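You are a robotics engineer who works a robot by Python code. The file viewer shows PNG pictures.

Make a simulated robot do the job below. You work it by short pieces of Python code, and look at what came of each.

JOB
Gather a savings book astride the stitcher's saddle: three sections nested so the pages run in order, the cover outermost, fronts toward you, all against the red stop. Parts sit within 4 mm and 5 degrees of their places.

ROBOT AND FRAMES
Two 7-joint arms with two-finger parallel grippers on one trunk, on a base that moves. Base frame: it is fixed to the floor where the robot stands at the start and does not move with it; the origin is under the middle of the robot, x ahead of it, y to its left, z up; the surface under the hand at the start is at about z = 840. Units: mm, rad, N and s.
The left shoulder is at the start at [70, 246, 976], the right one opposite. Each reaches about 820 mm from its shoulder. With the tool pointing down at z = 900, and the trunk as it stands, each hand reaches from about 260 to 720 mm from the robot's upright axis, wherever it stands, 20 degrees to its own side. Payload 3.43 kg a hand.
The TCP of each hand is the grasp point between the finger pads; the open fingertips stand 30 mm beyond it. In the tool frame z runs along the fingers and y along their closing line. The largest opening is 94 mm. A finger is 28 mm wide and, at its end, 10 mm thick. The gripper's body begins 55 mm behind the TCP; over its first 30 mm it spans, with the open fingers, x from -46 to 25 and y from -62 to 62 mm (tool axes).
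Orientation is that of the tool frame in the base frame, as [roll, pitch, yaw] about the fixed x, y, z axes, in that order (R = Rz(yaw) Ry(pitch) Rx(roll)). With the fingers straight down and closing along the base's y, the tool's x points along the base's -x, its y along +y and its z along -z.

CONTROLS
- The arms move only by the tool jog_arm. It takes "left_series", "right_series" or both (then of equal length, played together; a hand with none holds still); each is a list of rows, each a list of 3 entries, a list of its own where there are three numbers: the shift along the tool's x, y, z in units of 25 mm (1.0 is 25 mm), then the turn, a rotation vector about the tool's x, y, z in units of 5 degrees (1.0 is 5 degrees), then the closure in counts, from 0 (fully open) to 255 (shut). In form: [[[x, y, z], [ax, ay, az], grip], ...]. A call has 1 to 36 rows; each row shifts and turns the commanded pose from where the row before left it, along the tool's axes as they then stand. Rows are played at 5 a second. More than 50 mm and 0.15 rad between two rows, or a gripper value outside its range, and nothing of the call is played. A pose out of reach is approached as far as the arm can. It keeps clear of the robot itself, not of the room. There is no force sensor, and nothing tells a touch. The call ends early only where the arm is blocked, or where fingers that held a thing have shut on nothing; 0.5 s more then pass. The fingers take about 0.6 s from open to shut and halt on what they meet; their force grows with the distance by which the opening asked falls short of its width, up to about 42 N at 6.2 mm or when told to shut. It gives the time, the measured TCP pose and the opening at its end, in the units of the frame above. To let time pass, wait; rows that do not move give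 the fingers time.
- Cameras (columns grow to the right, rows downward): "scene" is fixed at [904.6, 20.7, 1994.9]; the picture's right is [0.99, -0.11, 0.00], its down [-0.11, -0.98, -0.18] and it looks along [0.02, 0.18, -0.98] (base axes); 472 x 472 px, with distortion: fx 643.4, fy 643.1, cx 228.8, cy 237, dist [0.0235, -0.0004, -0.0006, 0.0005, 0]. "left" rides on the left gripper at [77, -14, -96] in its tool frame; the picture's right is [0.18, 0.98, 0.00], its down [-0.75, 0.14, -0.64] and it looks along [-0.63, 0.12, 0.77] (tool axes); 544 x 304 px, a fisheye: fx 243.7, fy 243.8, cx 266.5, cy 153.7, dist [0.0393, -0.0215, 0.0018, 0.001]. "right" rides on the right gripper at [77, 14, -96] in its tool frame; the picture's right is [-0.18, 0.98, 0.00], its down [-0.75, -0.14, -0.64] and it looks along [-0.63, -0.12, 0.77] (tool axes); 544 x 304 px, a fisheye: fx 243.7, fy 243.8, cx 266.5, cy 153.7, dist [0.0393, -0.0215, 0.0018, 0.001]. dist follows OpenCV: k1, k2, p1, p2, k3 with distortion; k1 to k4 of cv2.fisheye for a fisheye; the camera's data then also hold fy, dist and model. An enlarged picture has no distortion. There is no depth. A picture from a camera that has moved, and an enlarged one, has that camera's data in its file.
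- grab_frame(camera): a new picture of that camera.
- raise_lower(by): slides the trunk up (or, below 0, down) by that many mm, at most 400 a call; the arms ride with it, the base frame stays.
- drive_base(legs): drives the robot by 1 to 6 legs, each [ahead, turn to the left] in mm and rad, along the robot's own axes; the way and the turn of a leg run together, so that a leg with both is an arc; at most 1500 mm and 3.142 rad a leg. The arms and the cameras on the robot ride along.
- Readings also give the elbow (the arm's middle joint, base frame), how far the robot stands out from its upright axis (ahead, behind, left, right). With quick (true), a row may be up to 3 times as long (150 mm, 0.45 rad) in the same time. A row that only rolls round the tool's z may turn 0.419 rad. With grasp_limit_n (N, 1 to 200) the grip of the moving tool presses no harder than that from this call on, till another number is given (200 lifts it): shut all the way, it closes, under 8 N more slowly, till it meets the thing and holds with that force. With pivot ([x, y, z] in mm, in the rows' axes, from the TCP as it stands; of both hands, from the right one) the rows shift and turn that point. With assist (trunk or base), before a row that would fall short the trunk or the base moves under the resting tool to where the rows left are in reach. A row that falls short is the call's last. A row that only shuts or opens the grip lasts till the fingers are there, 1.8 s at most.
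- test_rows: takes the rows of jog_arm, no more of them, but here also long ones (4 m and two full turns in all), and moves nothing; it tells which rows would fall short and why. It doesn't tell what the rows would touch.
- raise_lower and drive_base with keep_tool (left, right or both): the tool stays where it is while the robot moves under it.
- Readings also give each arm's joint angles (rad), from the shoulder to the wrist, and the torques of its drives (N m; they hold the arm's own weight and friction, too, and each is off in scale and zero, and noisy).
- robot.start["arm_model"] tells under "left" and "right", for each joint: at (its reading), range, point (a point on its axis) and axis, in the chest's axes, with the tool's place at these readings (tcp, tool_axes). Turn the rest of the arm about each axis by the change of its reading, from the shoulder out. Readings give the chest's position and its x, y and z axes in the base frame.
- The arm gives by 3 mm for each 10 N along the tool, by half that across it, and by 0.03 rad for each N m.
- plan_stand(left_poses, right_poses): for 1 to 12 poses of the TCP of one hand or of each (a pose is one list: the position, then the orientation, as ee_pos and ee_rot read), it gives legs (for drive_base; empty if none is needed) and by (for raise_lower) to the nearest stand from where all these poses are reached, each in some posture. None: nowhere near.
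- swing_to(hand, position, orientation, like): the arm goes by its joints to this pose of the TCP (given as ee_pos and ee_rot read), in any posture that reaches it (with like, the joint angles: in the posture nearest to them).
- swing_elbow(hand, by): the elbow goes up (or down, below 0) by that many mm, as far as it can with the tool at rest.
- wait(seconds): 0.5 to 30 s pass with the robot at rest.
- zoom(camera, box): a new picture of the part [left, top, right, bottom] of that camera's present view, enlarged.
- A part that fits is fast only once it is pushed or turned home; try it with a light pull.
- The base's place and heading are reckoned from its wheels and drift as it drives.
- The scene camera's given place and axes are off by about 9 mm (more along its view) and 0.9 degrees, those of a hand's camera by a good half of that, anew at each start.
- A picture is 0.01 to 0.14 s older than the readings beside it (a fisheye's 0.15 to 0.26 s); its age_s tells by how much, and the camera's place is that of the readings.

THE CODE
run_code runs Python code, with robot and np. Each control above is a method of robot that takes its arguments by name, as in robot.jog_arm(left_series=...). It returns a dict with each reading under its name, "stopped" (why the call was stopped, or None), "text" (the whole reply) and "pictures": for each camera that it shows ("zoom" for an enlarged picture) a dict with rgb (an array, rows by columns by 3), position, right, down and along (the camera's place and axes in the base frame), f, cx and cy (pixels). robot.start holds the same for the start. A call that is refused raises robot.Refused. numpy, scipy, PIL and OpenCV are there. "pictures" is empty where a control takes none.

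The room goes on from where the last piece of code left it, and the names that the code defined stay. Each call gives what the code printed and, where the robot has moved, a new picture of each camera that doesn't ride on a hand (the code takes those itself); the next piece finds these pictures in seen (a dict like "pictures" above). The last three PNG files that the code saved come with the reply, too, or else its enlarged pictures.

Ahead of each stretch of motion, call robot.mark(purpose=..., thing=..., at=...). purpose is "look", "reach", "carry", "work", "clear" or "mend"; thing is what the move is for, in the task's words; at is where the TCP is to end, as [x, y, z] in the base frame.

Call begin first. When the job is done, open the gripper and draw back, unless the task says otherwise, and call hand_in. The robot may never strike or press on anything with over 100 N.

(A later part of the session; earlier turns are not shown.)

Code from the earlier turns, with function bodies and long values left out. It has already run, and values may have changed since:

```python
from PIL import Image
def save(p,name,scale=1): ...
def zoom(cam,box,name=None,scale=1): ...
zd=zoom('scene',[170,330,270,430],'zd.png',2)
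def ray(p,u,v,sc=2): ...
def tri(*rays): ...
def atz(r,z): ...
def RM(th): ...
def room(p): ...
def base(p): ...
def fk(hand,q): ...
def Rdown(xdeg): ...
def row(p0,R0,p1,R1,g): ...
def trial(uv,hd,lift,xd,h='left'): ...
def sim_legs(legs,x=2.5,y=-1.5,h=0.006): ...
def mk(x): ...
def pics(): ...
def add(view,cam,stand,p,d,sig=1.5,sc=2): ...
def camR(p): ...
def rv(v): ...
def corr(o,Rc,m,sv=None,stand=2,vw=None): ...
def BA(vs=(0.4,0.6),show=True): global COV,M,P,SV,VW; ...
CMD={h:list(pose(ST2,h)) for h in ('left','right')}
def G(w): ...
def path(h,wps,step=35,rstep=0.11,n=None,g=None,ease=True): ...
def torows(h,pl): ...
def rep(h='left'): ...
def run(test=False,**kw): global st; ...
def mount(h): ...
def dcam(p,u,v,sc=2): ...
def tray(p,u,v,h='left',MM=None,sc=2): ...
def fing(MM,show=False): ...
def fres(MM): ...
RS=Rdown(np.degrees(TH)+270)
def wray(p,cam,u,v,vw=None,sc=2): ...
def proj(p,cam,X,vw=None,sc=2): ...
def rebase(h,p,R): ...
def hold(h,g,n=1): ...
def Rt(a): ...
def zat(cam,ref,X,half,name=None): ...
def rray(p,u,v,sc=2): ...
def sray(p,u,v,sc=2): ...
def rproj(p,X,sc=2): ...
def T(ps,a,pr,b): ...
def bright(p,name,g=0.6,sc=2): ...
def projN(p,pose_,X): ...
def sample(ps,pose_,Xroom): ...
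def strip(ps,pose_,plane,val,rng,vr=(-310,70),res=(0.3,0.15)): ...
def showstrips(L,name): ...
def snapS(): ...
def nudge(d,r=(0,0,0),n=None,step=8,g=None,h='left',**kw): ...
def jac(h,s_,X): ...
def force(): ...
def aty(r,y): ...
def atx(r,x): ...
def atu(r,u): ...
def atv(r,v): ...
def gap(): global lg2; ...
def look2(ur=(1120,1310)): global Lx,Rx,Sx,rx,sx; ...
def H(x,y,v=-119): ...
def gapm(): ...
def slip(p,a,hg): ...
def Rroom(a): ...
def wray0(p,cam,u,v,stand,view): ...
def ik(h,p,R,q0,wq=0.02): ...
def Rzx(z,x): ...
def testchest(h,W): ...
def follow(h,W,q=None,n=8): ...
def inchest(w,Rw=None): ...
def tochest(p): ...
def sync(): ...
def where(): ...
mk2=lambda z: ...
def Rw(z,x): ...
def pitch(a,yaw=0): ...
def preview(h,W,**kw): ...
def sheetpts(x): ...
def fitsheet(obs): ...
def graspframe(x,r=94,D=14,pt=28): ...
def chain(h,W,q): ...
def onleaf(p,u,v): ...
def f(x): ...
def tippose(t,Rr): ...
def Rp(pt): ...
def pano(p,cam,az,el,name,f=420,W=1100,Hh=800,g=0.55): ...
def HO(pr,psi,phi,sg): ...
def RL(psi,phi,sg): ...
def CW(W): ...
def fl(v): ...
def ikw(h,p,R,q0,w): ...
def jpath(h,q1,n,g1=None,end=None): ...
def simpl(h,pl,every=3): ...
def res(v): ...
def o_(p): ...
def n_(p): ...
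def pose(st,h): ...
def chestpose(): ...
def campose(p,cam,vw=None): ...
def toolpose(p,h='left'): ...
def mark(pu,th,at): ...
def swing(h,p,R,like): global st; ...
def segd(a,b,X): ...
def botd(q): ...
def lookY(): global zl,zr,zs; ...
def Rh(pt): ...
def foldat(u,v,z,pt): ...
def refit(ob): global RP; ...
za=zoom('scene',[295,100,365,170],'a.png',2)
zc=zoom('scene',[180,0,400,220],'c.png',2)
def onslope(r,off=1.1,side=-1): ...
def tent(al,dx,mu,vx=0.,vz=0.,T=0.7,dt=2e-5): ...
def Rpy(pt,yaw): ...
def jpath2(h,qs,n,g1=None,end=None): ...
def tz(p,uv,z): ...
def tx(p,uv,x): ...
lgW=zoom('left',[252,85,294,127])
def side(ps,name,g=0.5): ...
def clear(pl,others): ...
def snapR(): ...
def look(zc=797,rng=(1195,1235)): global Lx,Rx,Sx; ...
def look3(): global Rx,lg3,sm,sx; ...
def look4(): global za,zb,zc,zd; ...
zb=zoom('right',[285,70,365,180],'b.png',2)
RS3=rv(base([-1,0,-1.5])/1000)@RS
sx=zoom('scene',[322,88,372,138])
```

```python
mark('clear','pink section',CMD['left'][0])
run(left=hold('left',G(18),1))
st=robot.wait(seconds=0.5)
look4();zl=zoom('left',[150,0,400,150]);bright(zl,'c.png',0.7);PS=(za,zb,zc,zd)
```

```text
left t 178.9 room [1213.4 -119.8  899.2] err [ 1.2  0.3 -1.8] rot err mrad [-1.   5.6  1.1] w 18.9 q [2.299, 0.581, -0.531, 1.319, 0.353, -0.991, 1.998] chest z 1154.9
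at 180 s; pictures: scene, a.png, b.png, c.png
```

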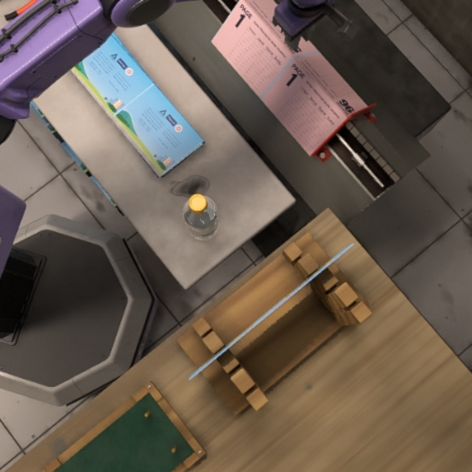

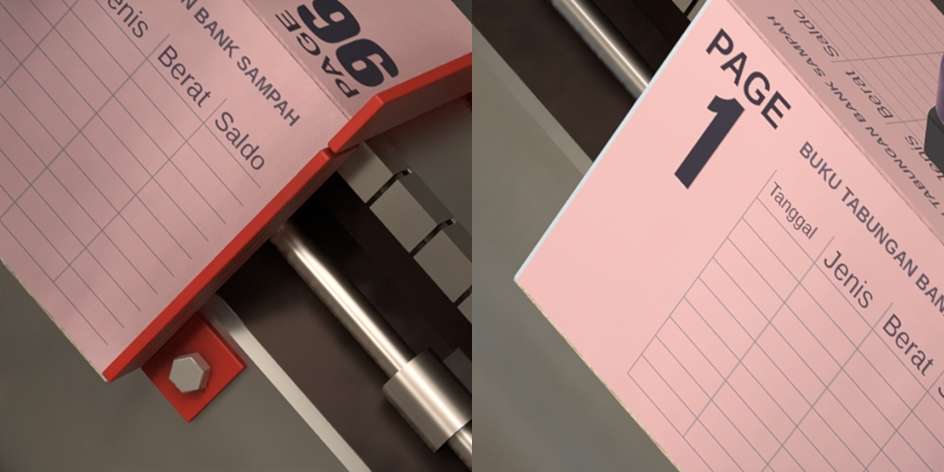

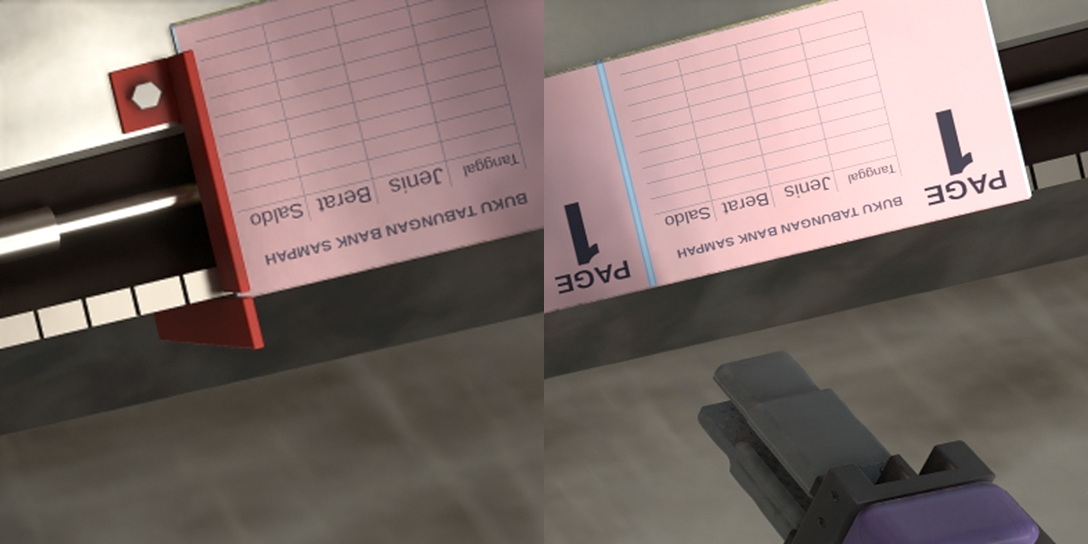

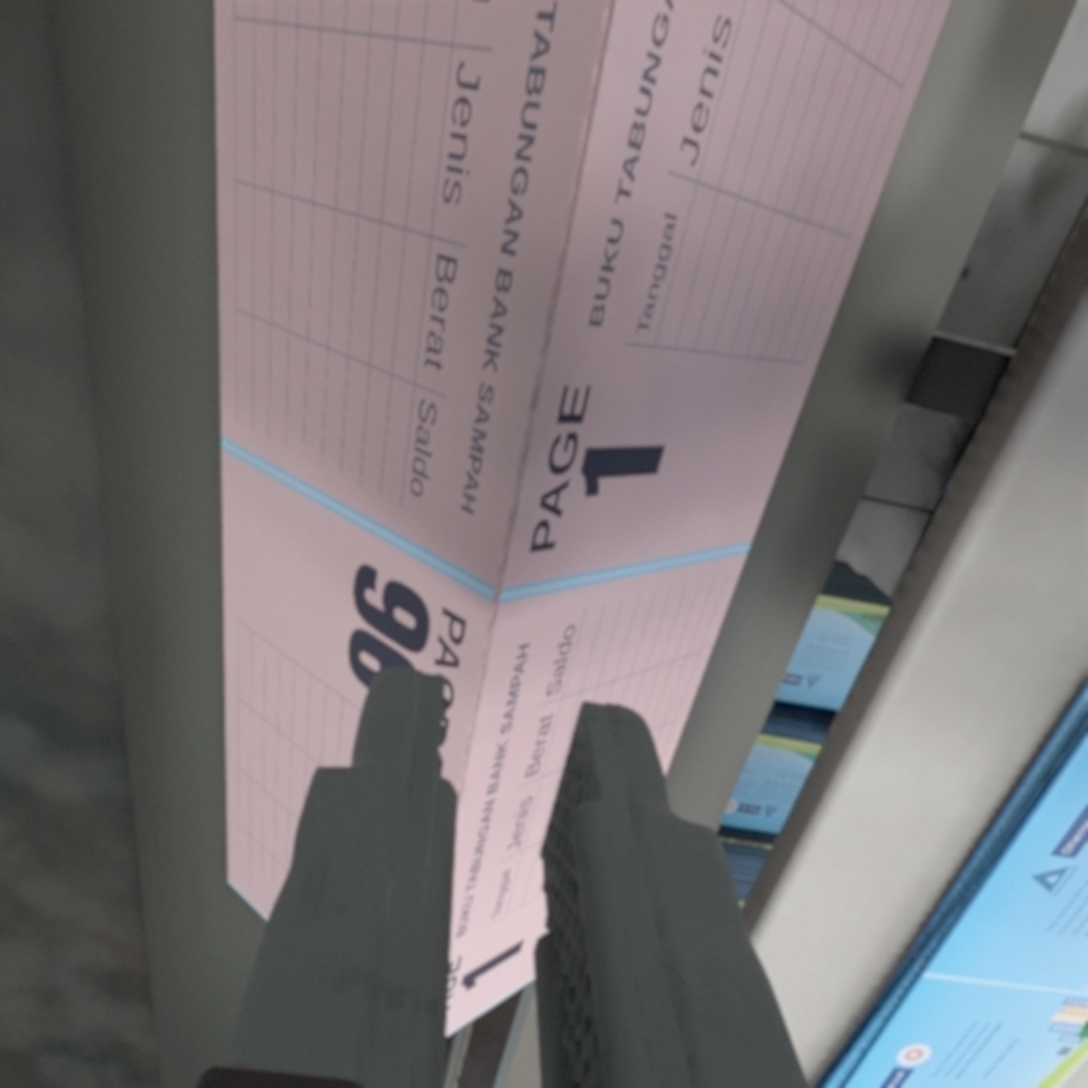

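```python
zb0=zoom('right',[328,22,352,52]);bright(zb0,'a.png',0.8)
W=[(base([1178,-190,1005]),Rt(76)),(base([1065,-350,1075]),Rt(33)),(base([915,-448,1082]),Rt(4)),(base([851.6,-467.3,1070]),Rt(0))]
pl=path('left',W,step=38,rstep=0.115,g=G(18));q=simpl('left',pl,3)
mark('reach','blue cover in the rack',base([851.6,-467.3,1031.6]))
run(left=pl)
zl=zoom('left',[195,0,355,230]);bright(zl,'l.png',0.7,2)
zb=zoom('right',[320,50,400,150],'b.png',2)
```

```text
2 [1192.5 -165.5  978.2] wrist [1192.4 -165.4 1168.2] elbow [ 914.   -81.7 1336.2] [2.46, 0.44, -0.53, 1.39, 0.34, -1.12, 2.01] 0.0 0.0
5 [1153.9 -225.2 1029.8] wrist [1153.8 -225.2 1219.8] elbow [ 881.5  -92.5 1364.7] [2.55, 0.33, -0.43, 1.44, 0.33, -1.22, 1.96] 0.0 0.0
8 [1106.2 -293.1 1062.4] wrist [1106.1 -293.1 1252.4] elbow [ 857.1 -106.1 1378.1] [2.59, 0.24, -0.28, 1.45, 0.3, -1.29, 1.85] 0.0 0.0
11 [1052.5 -364.5 1076.4] wrist [1052.5 -364.5 1266.4] elbow [ 840.3 -129.4 1377.8] [2.56, 0.16, -0.1, 1.41, 0.3, -1.35, 1.74] 0.0 0.0
14 [ 963.9 -424.3 1081.3] wrist [ 963.8 -424.2 1271.3] elbow [ 809.  -148.5 1384. ] [2.58, 0.05, 0.08, 1.45, 0.28, -1.35, 1.63] 0.0 0.0
17 [ 866.8 -463.8 1073.8] wrist [ 866.8 -463.7 1263.8] elbow [ 770.1 -166.8 1387.2] [2.6, -0.08, 0.24, 1.49, 0.3, -1.3, 1.64] 0.0 0.0
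18 [ 851.6 -467.3 1070. ] wrist [ 851.5 -467.2 1260. ] elbow [ 763.3 -169.4 1387.4] [2.61, -0.1, 0.26, 1.51, 0.3, -1.29, 1.65] 0.0 0.0
left t 183.9 room [ 853.1 -466.7 1070.6] err [1.5 0.6 0.6] rot err mrad [-4.6  0.  -2.6] w 18.9 q [2.608, -0.087, 0.271, 1.511, 0.288, -1.283, 1.651] chest z 1154.9
at 184 s; pictures: scene, a.png, l.png, b.png
```

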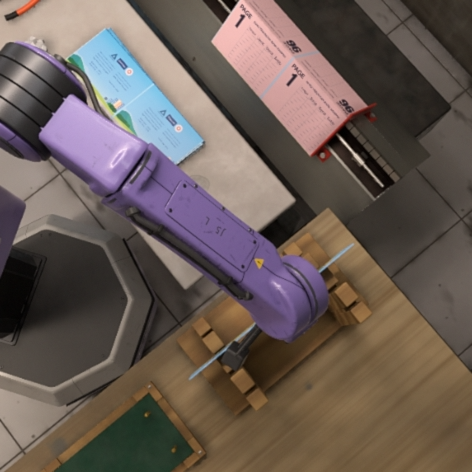

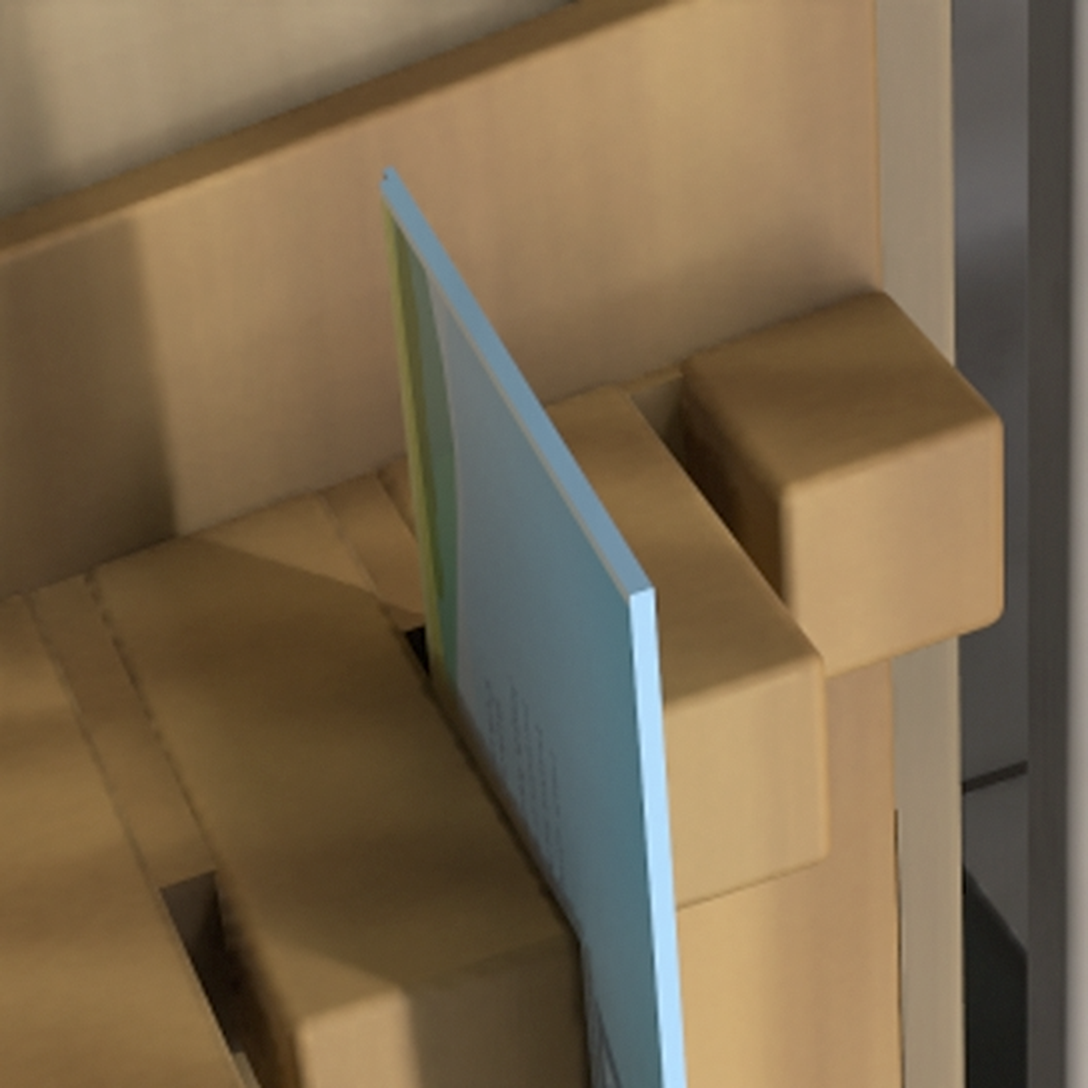

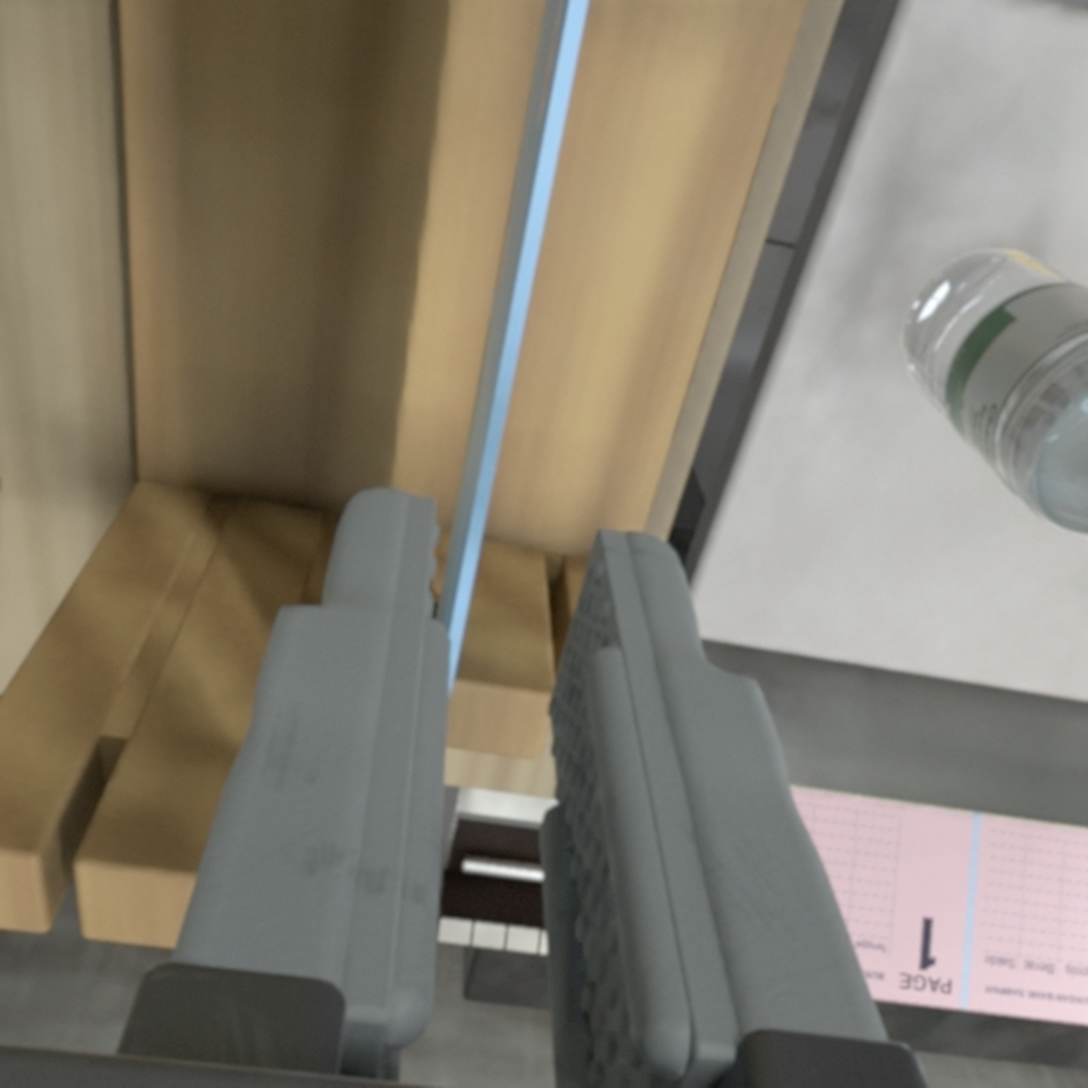

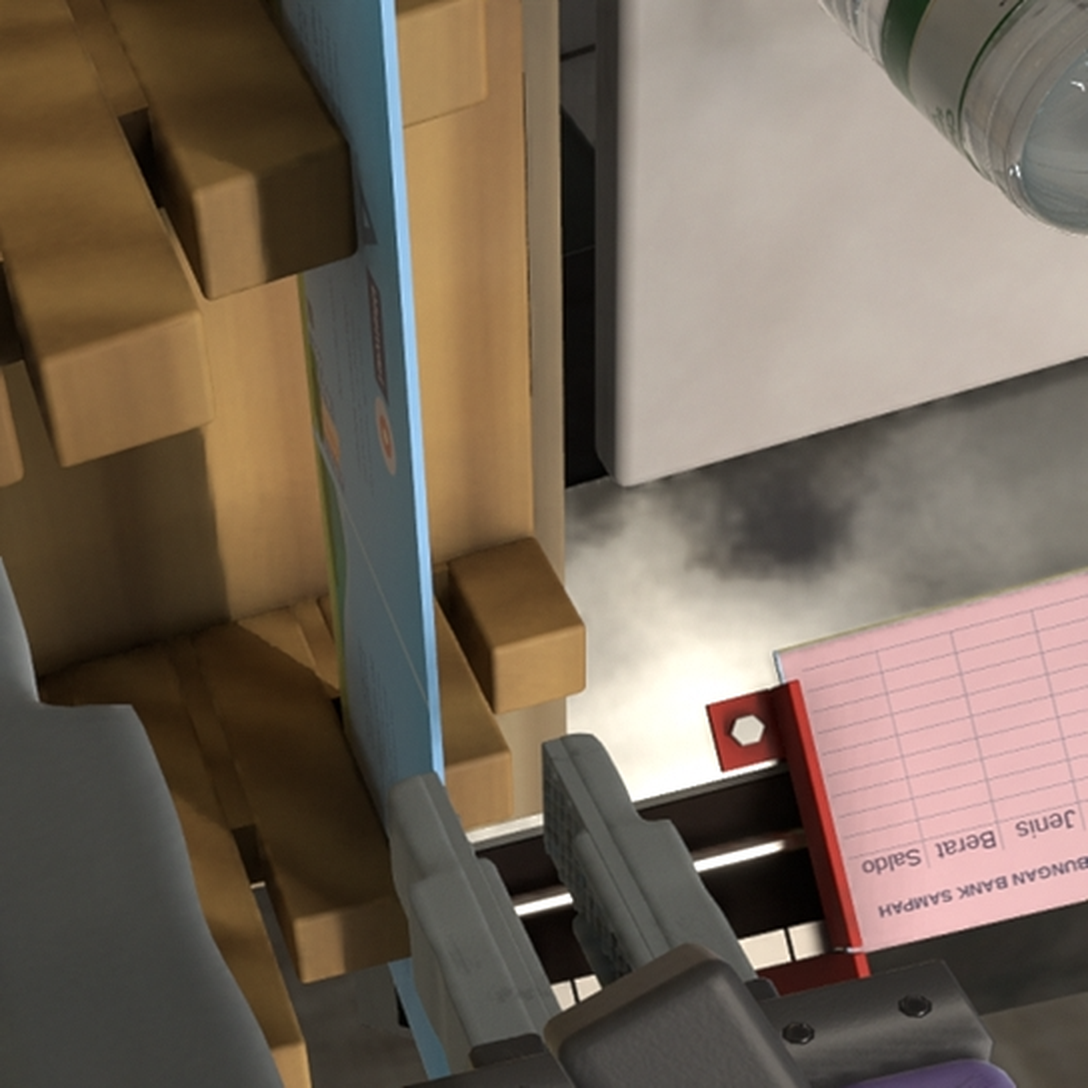

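```python
bk=np.array([tz(zl,uv,58.8) for uv in [(578,5),(518,300),(461,600)]]);print('blue',bk,'thickness',room(atz(rray(zb0,630,595),1011.4)),room(atz(rray(zb0,654,589),1011.4)))
assert np.all(np.abs(bk[:,1]+2.5)<2)
run(left=path('left',[(base([851.3,-467.1,1031.4]),Rt(0))],step=14,g=G(15)))
zl=zoom('left',[235,40,325,130]);bright(zl,'l.png',0.7,2)
assert abs(st['left_ee_pos'][2]-1031.4)<1.8
run(left=hold('left',250,1))
lgC=zoom('left',[252,85,294,127]);side([lgW,lgC],'a.png')
zb=zoom('right',[335,92,375,132],'b.png',2)
```

```text
blue [[ 62.7  -1.8  58.8]
 [ 29.3  -2.2  58.8]
 [-19.4  -2.2  58.8]] thickness [ 689.8 -470.7 1011.4] [ 690.  -468.6 1011.4]
left t 185.0 room [ 851.  -468.6 1032.8] err [-0.3 -1.5  1.4] rot err mrad [-4.6  0.  -2.6] w 15.7 q [2.552, -0.106, 0.257, 1.546, 0.255, -1.169, 1.613] chest z 1154.9
left t 185.6 room [ 851.  -468.6 1032.8] err [-0.3 -1.5  1.4] rot err mrad [-4.6  0.  -2.6] w 2.0 q [2.55, -0.106, 0.257, 1.545, 0.255, -1.169, 1.613] chest z 1154.9
at 186 s; pictures: scene, l.png, a.png, b.png
```

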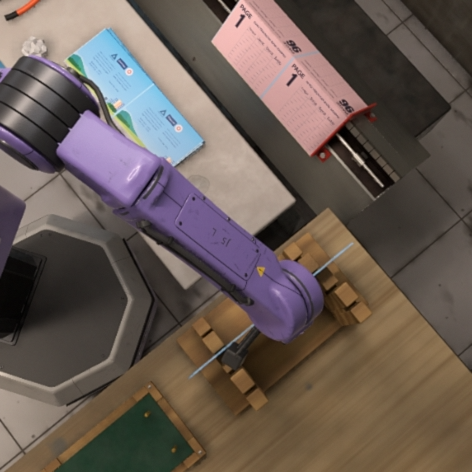

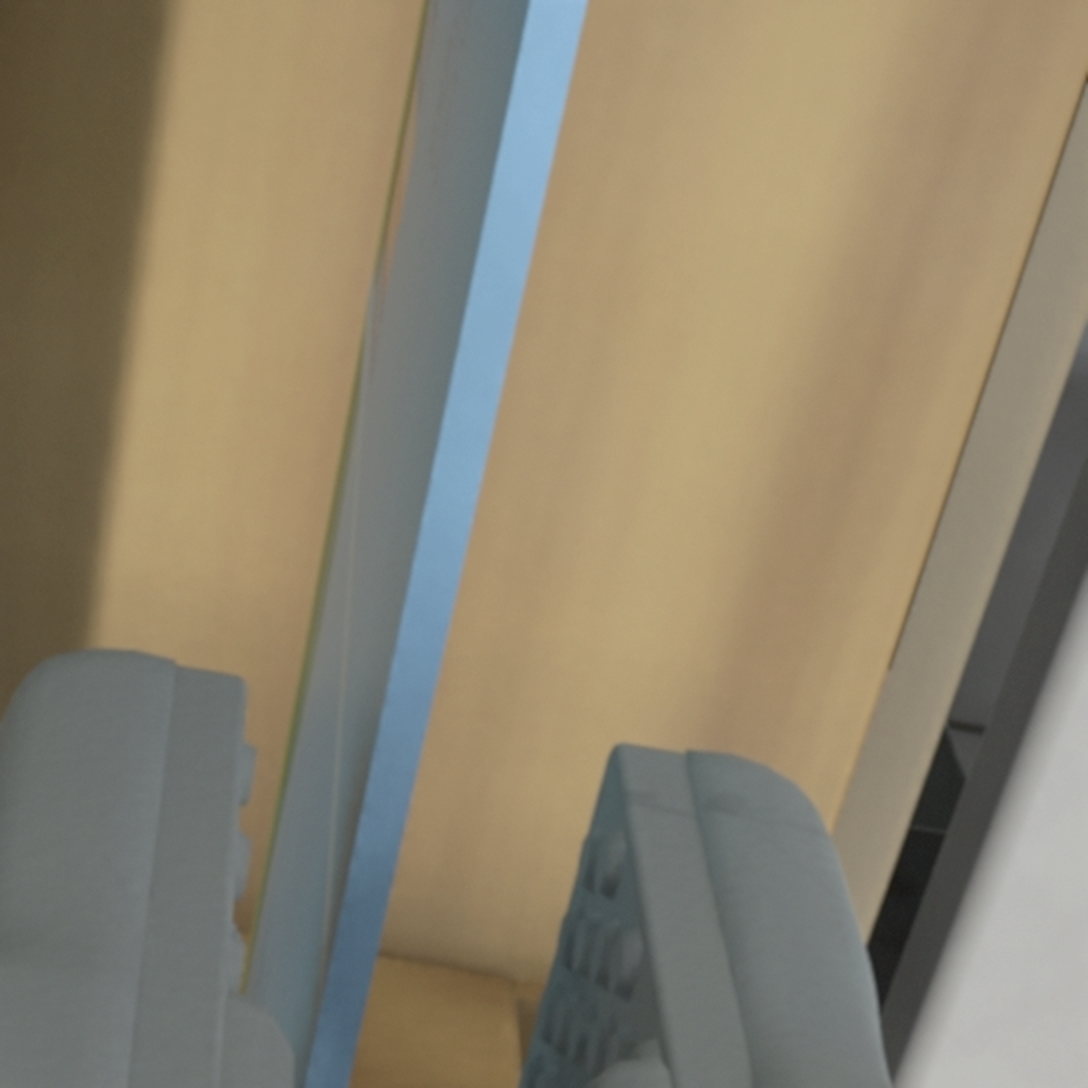

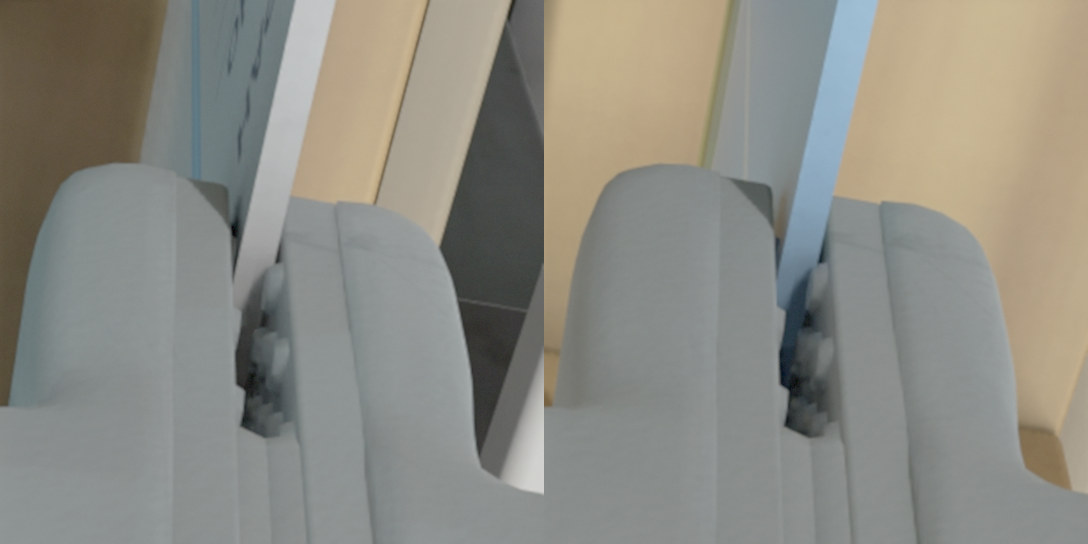

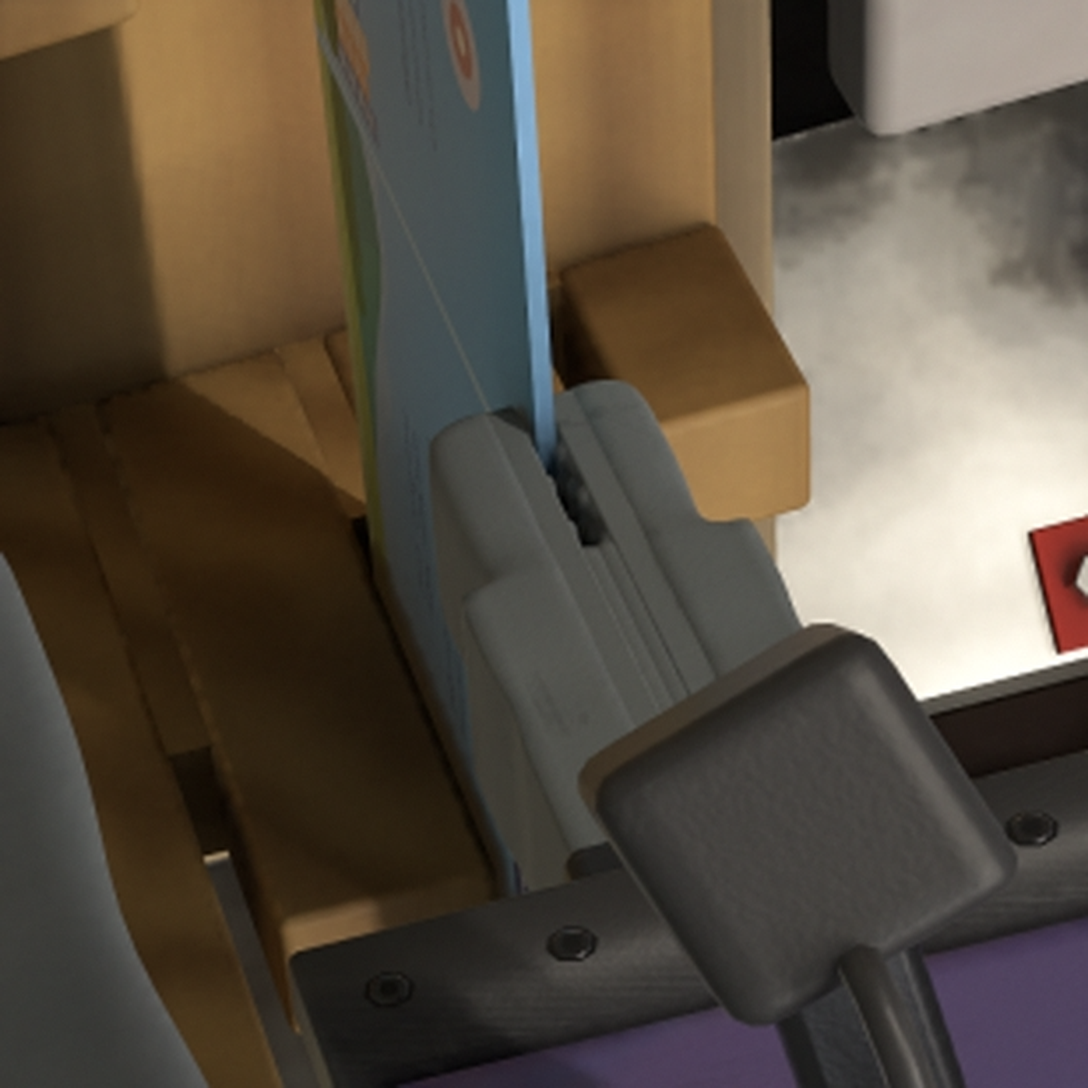

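```python
mark('carry','blue cover onto the saddle',base([1212.3,-120,902.5]))
zb0=zoom('right',[328,22,358,56]);zlC0=zoom('left',[250,30,320,110])
nudge([0,0.4,28],step=12)
lgC2=zoom('left',[252,85,294,127]);zlC1=zoom('left',[250,30,320,110]);side([zlC0,zlC1],'a.png')
zb1=zoom('right',[328,22,358,56]);side([zb0,zb1],'b.png',0.8)
W=[(base([851.5,-466.7,1100]),Rt(0)),(base([880,-445,1116]),Rt(1)),(base([985,-385,1120]),Rt(15)),(base([1110,-278,1098]),Rt(50)),(base([1186,-162,1030]),Rt(83)),(base([1203,-114,970]),RS3),(base([1205,-115,942.5]),RS3)]
pl=path('left',W,step=25,rstep=0.075);q=simpl('left',pl,4);print(len(pl),clear(pl,{'post':(-455,944),'post2':(-485,984),'post3':(-506,1024)}));run(test=True,left=pl)
```

```text
left t 186.9 room [ 851.3 -467.3 1060. ] err [-0.  -0.6  0.6] rot err mrad [-4.6  0.  -2.6] w 2.0 q [2.597, -0.098, 0.264, 1.527, 0.284, -1.248, 1.637] chest z 1154.9
3 [ 881.  -444.3 1116.1] wrist [ 880.9 -444.3 1306.1] elbow [ 772.3 -141.5 1402.3] [2.69, -0.02, 0.23, 1.5, 0.32, -1.41, 1.66] 0.0 0.0
7 [ 964.7 -398.1 1119.8] wrist [ 964.6 -398.1 1309.8] elbow [ 802.  -119.4 1402.8] [2.7, 0.09, 0.07, 1.5, 0.29, -1.42, 1.66] 0.0 0.0
11 [1032.9 -350.5 1116.8] wrist [1032.9 -350.4 1306.8] elbow [ 824.  -104.3 1399.1] [2.69, 0.17, -0.09, 1.48, 0.29, -1.43, 1.73] 0.0 0.0
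15 [1090.4 -302.2 1104.7] wrist [1090.3 -302.2 1294.7] elbow [ 844.   -95.5 1391.3] [2.67, 0.23, -0.24, 1.44, 0.31, -1.41, 1.85] 0.0 0.0
19 [1132.  -245.3 1086.2] wrist [1131.9 -245.3 1276.2] elbow [ 859.2  -83.  1385.8] [2.66, 0.28, -0.38, 1.44, 0.32, -1.36, 1.97] 0.0 0.0
23 [1169.4 -188.2 1051.7] wrist [1169.3 -188.2 1241.7] elbow [ 881.3  -74.6 1371.6] [2.61, 0.36, -0.51, 1.43, 0.34, -1.28, 2.07] 0.0 0.0
27 [1199.9 -125.8  996. ] wrist [1199.8 -125.7 1186. ] elbow [ 912.   -60.2 1346.1] [2.53, 0.48, -0.61, 1.4, 0.33, -1.16, 2.08] 0.0 0.0
30 [1205.  -115.   942.5] wrist [1204.9 -114.9 1132.5] elbow [ 932.   -61.6 1320.7] [2.43, 0.54, -0.58, 1.39, 0.32, -1.04, 2.04] 0.0 0.0
31 {'bottle': np.float64(124.2), 'stop': np.float64(3.4), 'saddle': np.float64(14.8), 'post': np.float64(11.7), 'post2': np.float64(18.3), 'post3': np.float64(39.3)}
TEST 31 every row is in reach
at 187 s; pictures: scene, a.png, b.png
```

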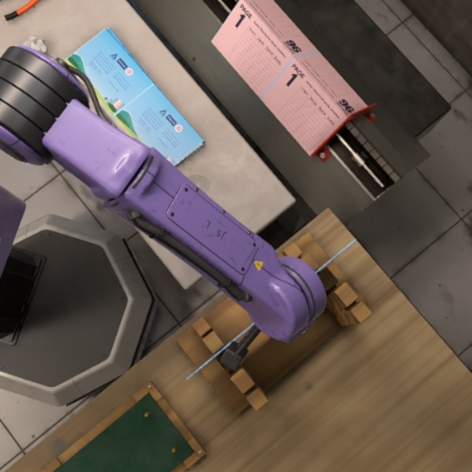

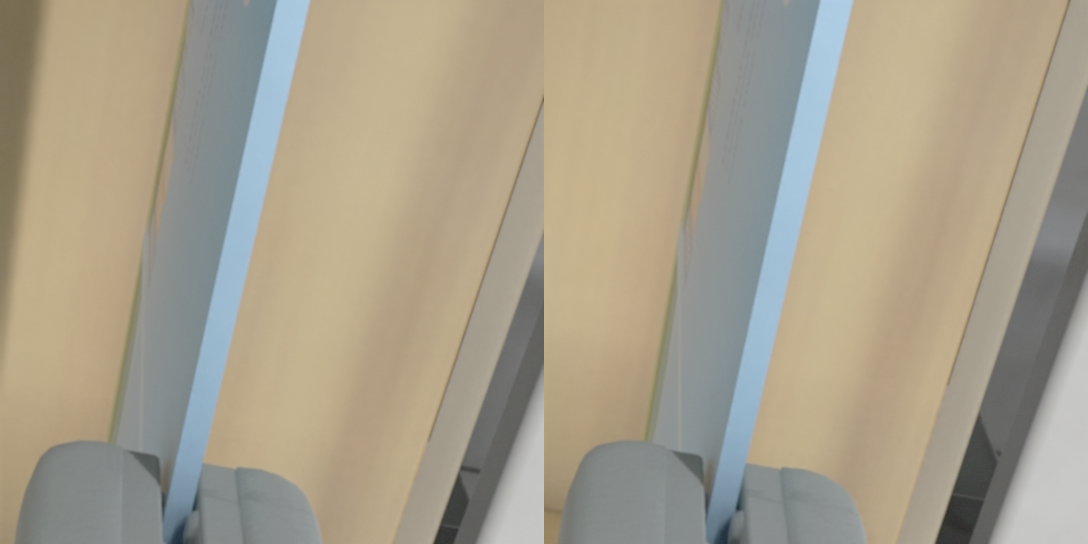

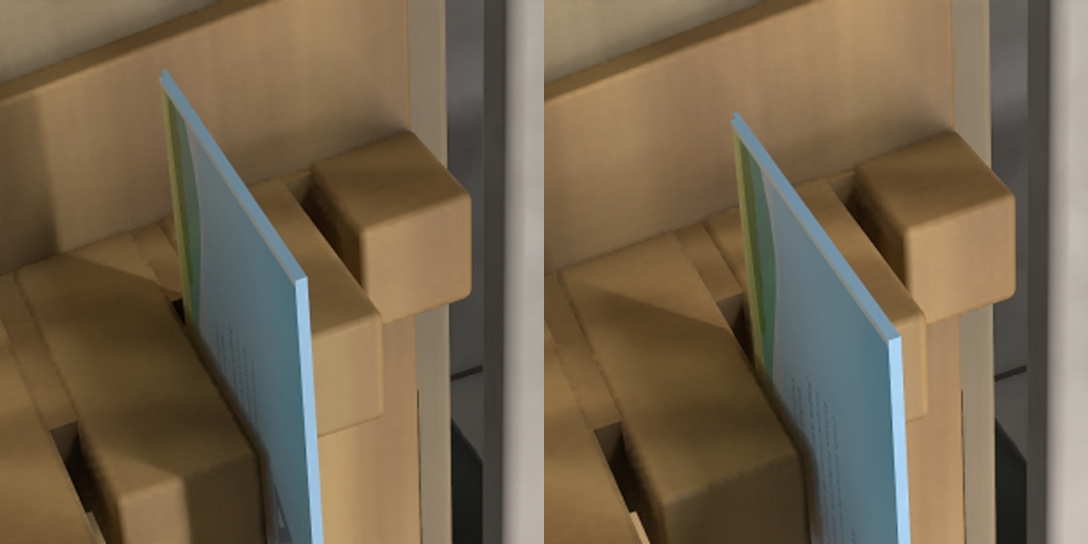

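```python
run(left=pl);st=robot.wait(seconds=0.5)
L=look();zlC2=zoom('left',[250,30,320,110]);side([zlC0,zlC2],'a.png');side([Rx[0],Rx[2]],'b.png',0.9);Image.open('st.png').save('st.png')
```

```text
left t 193.6 room [1205.3 -115.1  944.4] err [ 0.3 -0.1  1.9] rot err mrad [ 0.   5.6 -1.9] w 2.0 q [2.436, 0.543, -0.585, 1.388, 0.323, -1.051, 2.035] chest z 1154.6
cmd [1205.  -115.   942.5] cam-based tcp [1205.4 -115.3  943.8] rot [-2.6  3.6 -3. ]
at 194 s; pictures: scene, a.png, b.png, st.png
```

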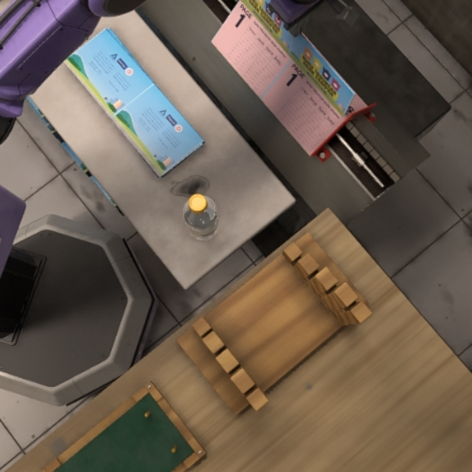

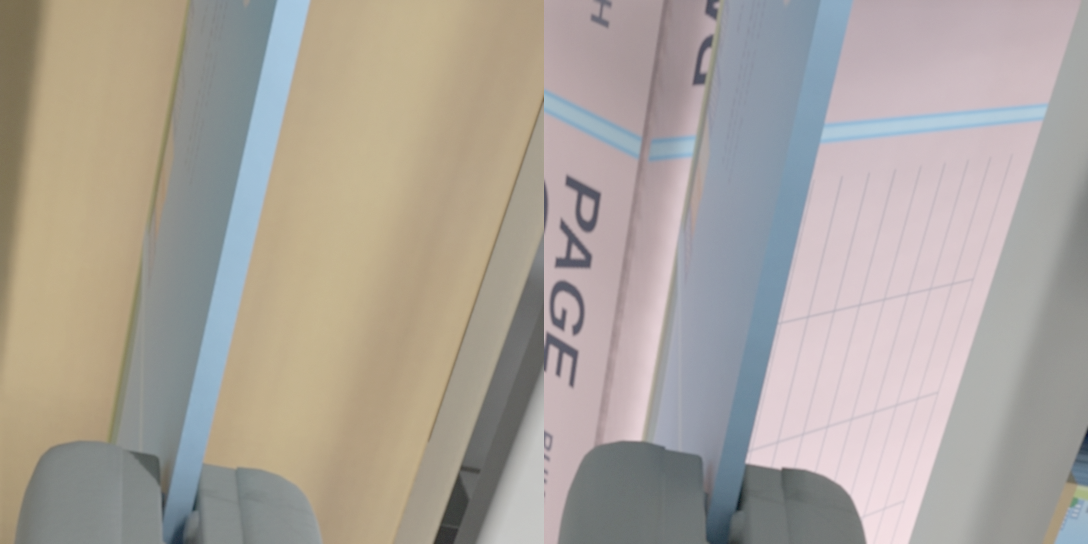

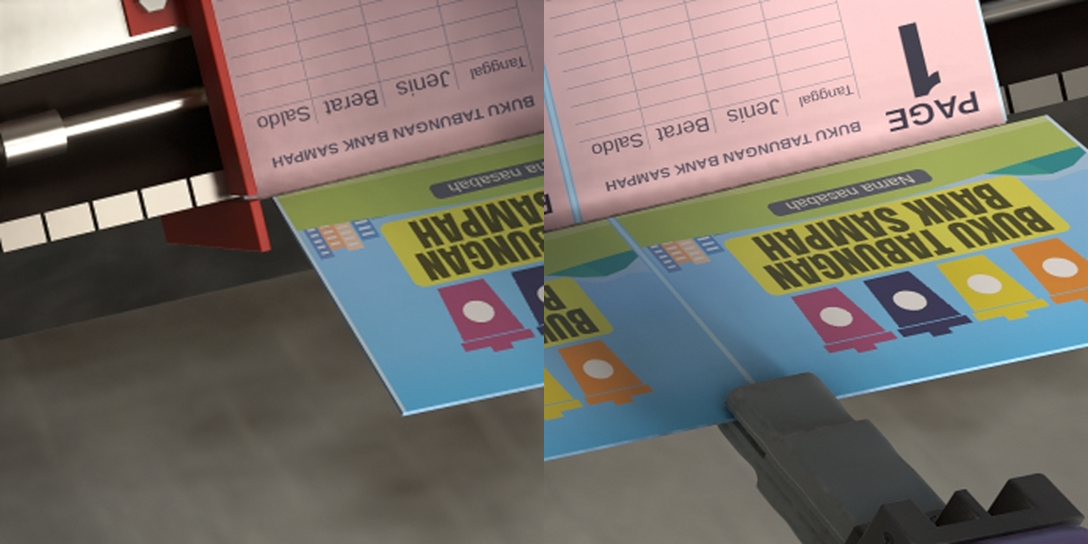

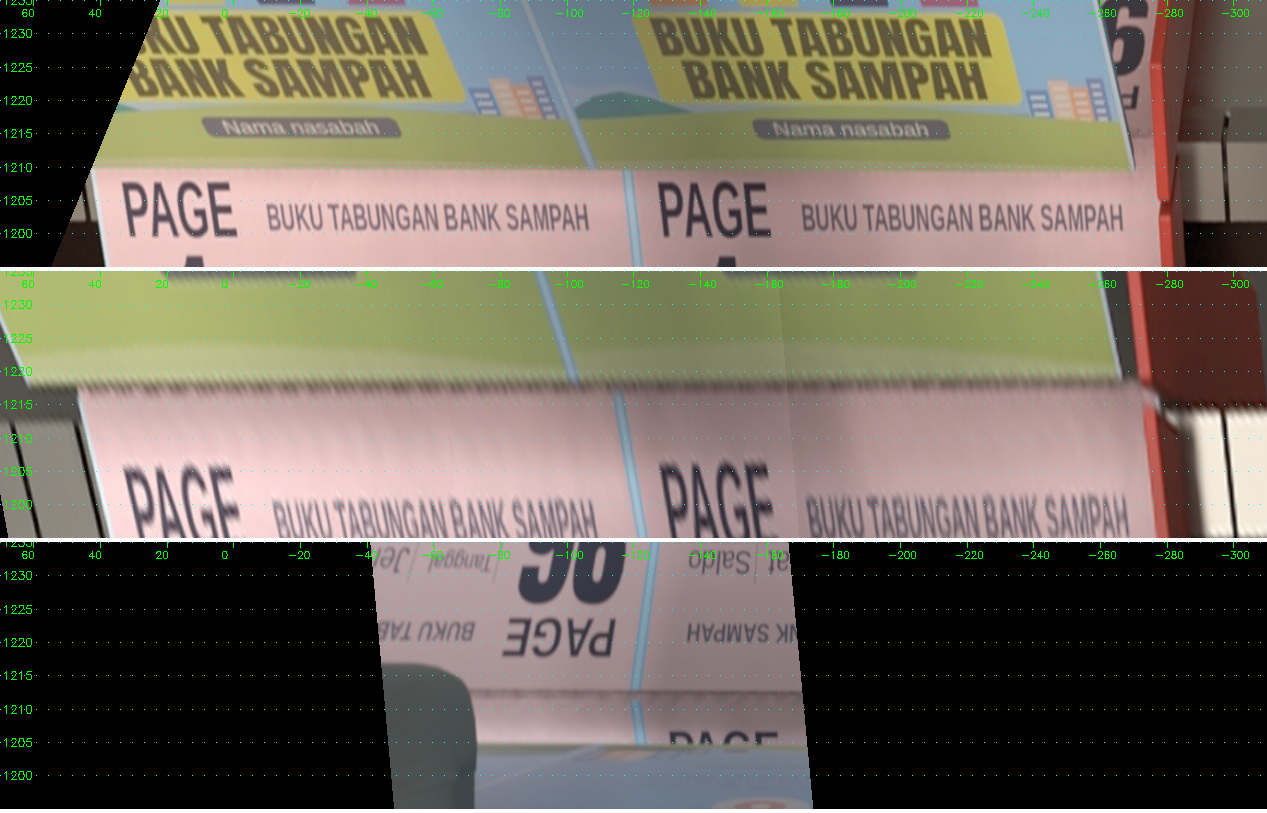

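```python
RS4=rv(base([-1.5,0,-0.5])/1000)@RS
mark('work','blue cover: catch the front leaf on the ridge to open it',base([1226,-119.5,931.7]))
run(left=path('left',[(base([1205.8,-118.7,932.1]),RS4),(base([1211,-119.5,931.7]),RS4),(base([1226,-119.5,931.7]),RS4)],step=5))
st=robot.wait(seconds=0.5)
L=look();side([Rx[0],Rx[2]],'b.png',0.9);sx=zoom('scene',[322,88,372,138]);bright(sx,'a.png',0.8)
Image.open('st.png').save('st.png')
```

```text
left t 196.2 room [1226.3 -119.5  930.4] err [ 0.3 -0.  -1.3] rot err mrad [ 1.5  5.6 -1.9] w 2.4 q [2.334, 0.592, -0.536, 1.248, 0.346, -1.101, 2.049] chest z 1154.6
cmd [1226.  -119.5  931.7] cam-based tcp [1228.8 -119.   932. ] rot [-1.4  4.4 -1.7]
at 197 s; pictures: scene, b.png, a.png, st.png
```

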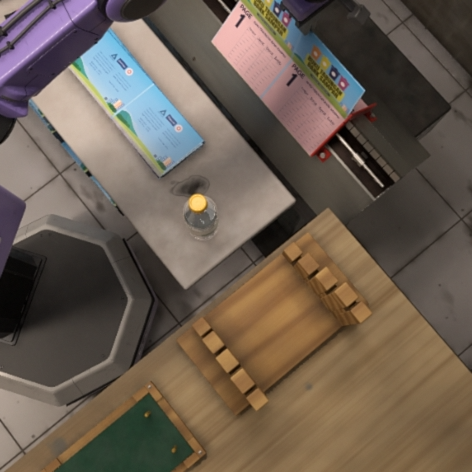

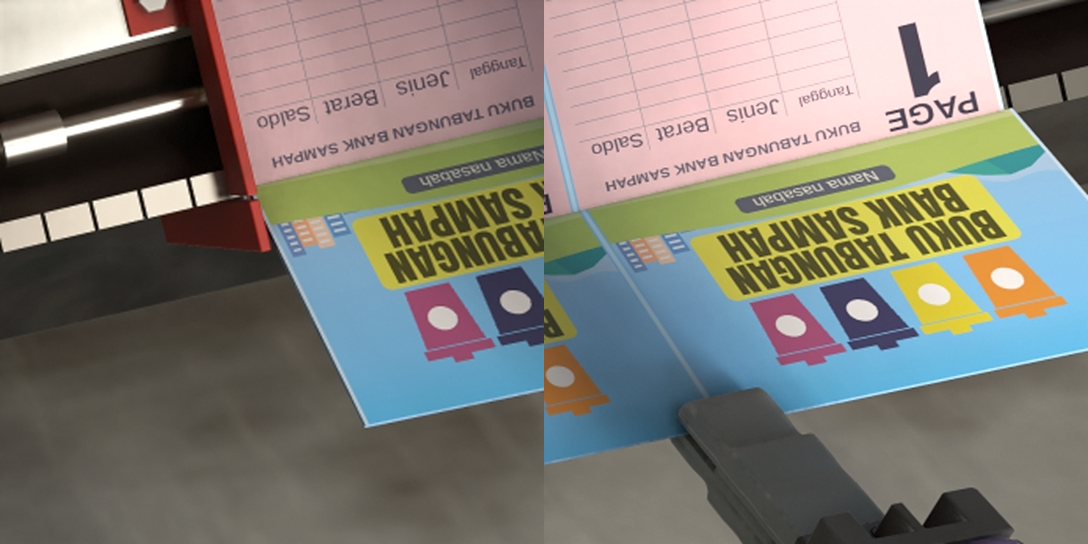

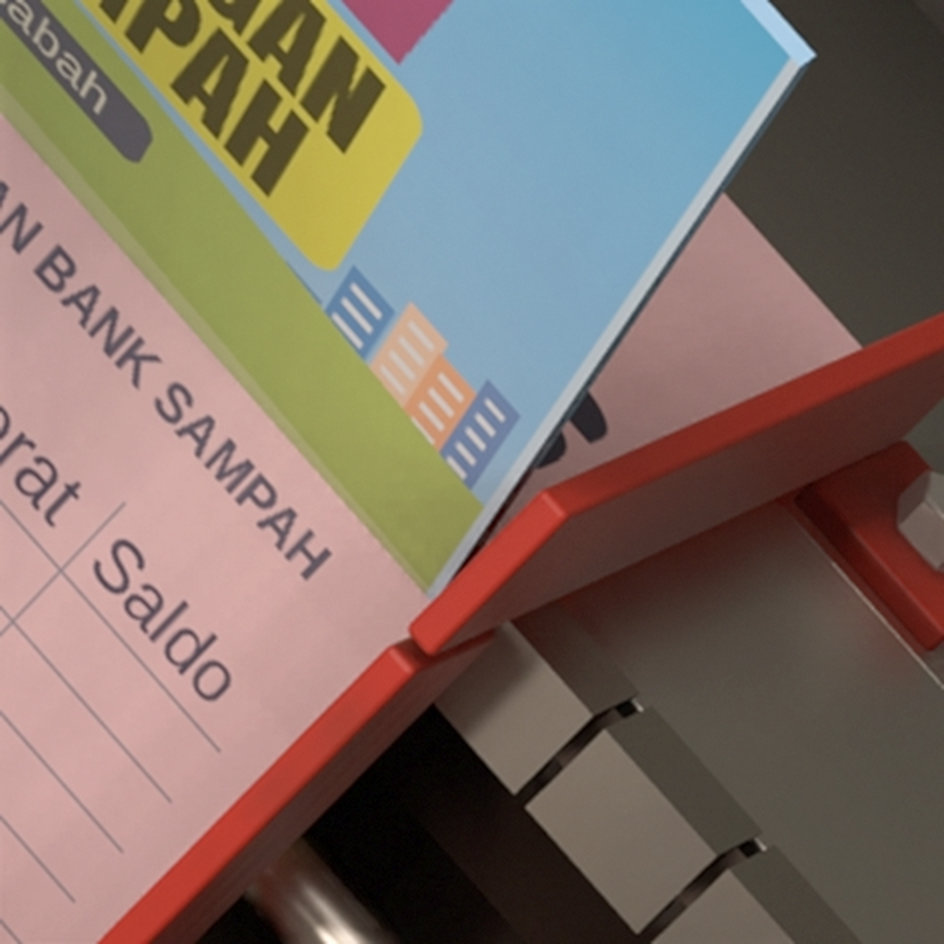

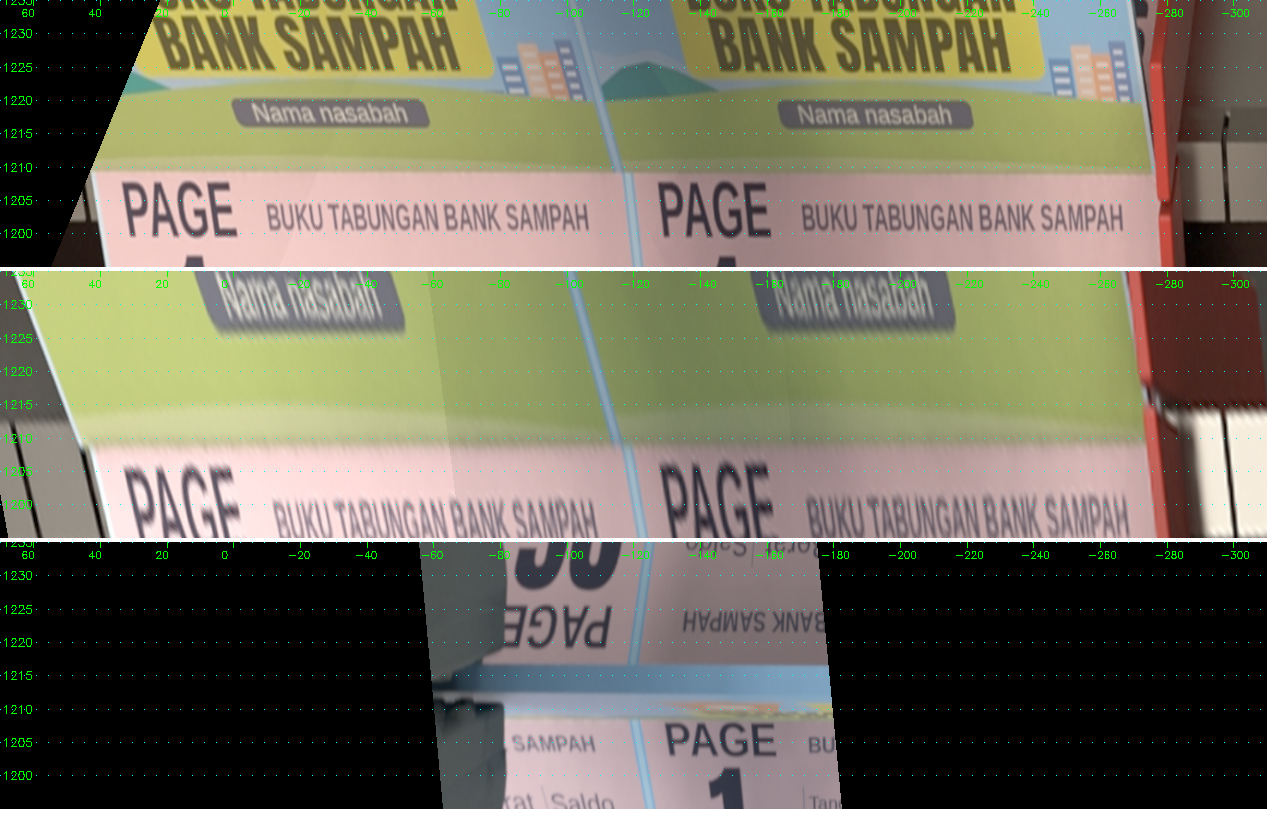

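```python
nudge([0,0,1.3],n=1)
st=robot.wait(seconds=0.5)
L=look();side([Rx[0],Rx[2]],'b.png',0.9);sx=zoom('scene',[322,88,372,138]);bright(sx,'a.png',0.8)
Image.open('st.png').save('st.png')
```

```text
left t 197.1 room [1227.2 -120.1  932.9] err [ 1.2 -0.6 -0.1] rot err mrad [ 1.5  6.6 -1.9] w 2.4 q [2.335, 0.59, -0.536, 1.25, 0.346, -1.101, 2.049] chest z 1154.6
cmd [1226.  -119.5  933. ] cam-based tcp [1226.7 -119.6  931.2] rot [-1.7  5.4 -2. ]
at 198 s; pictures: scene, b.png, a.png, st.png
```

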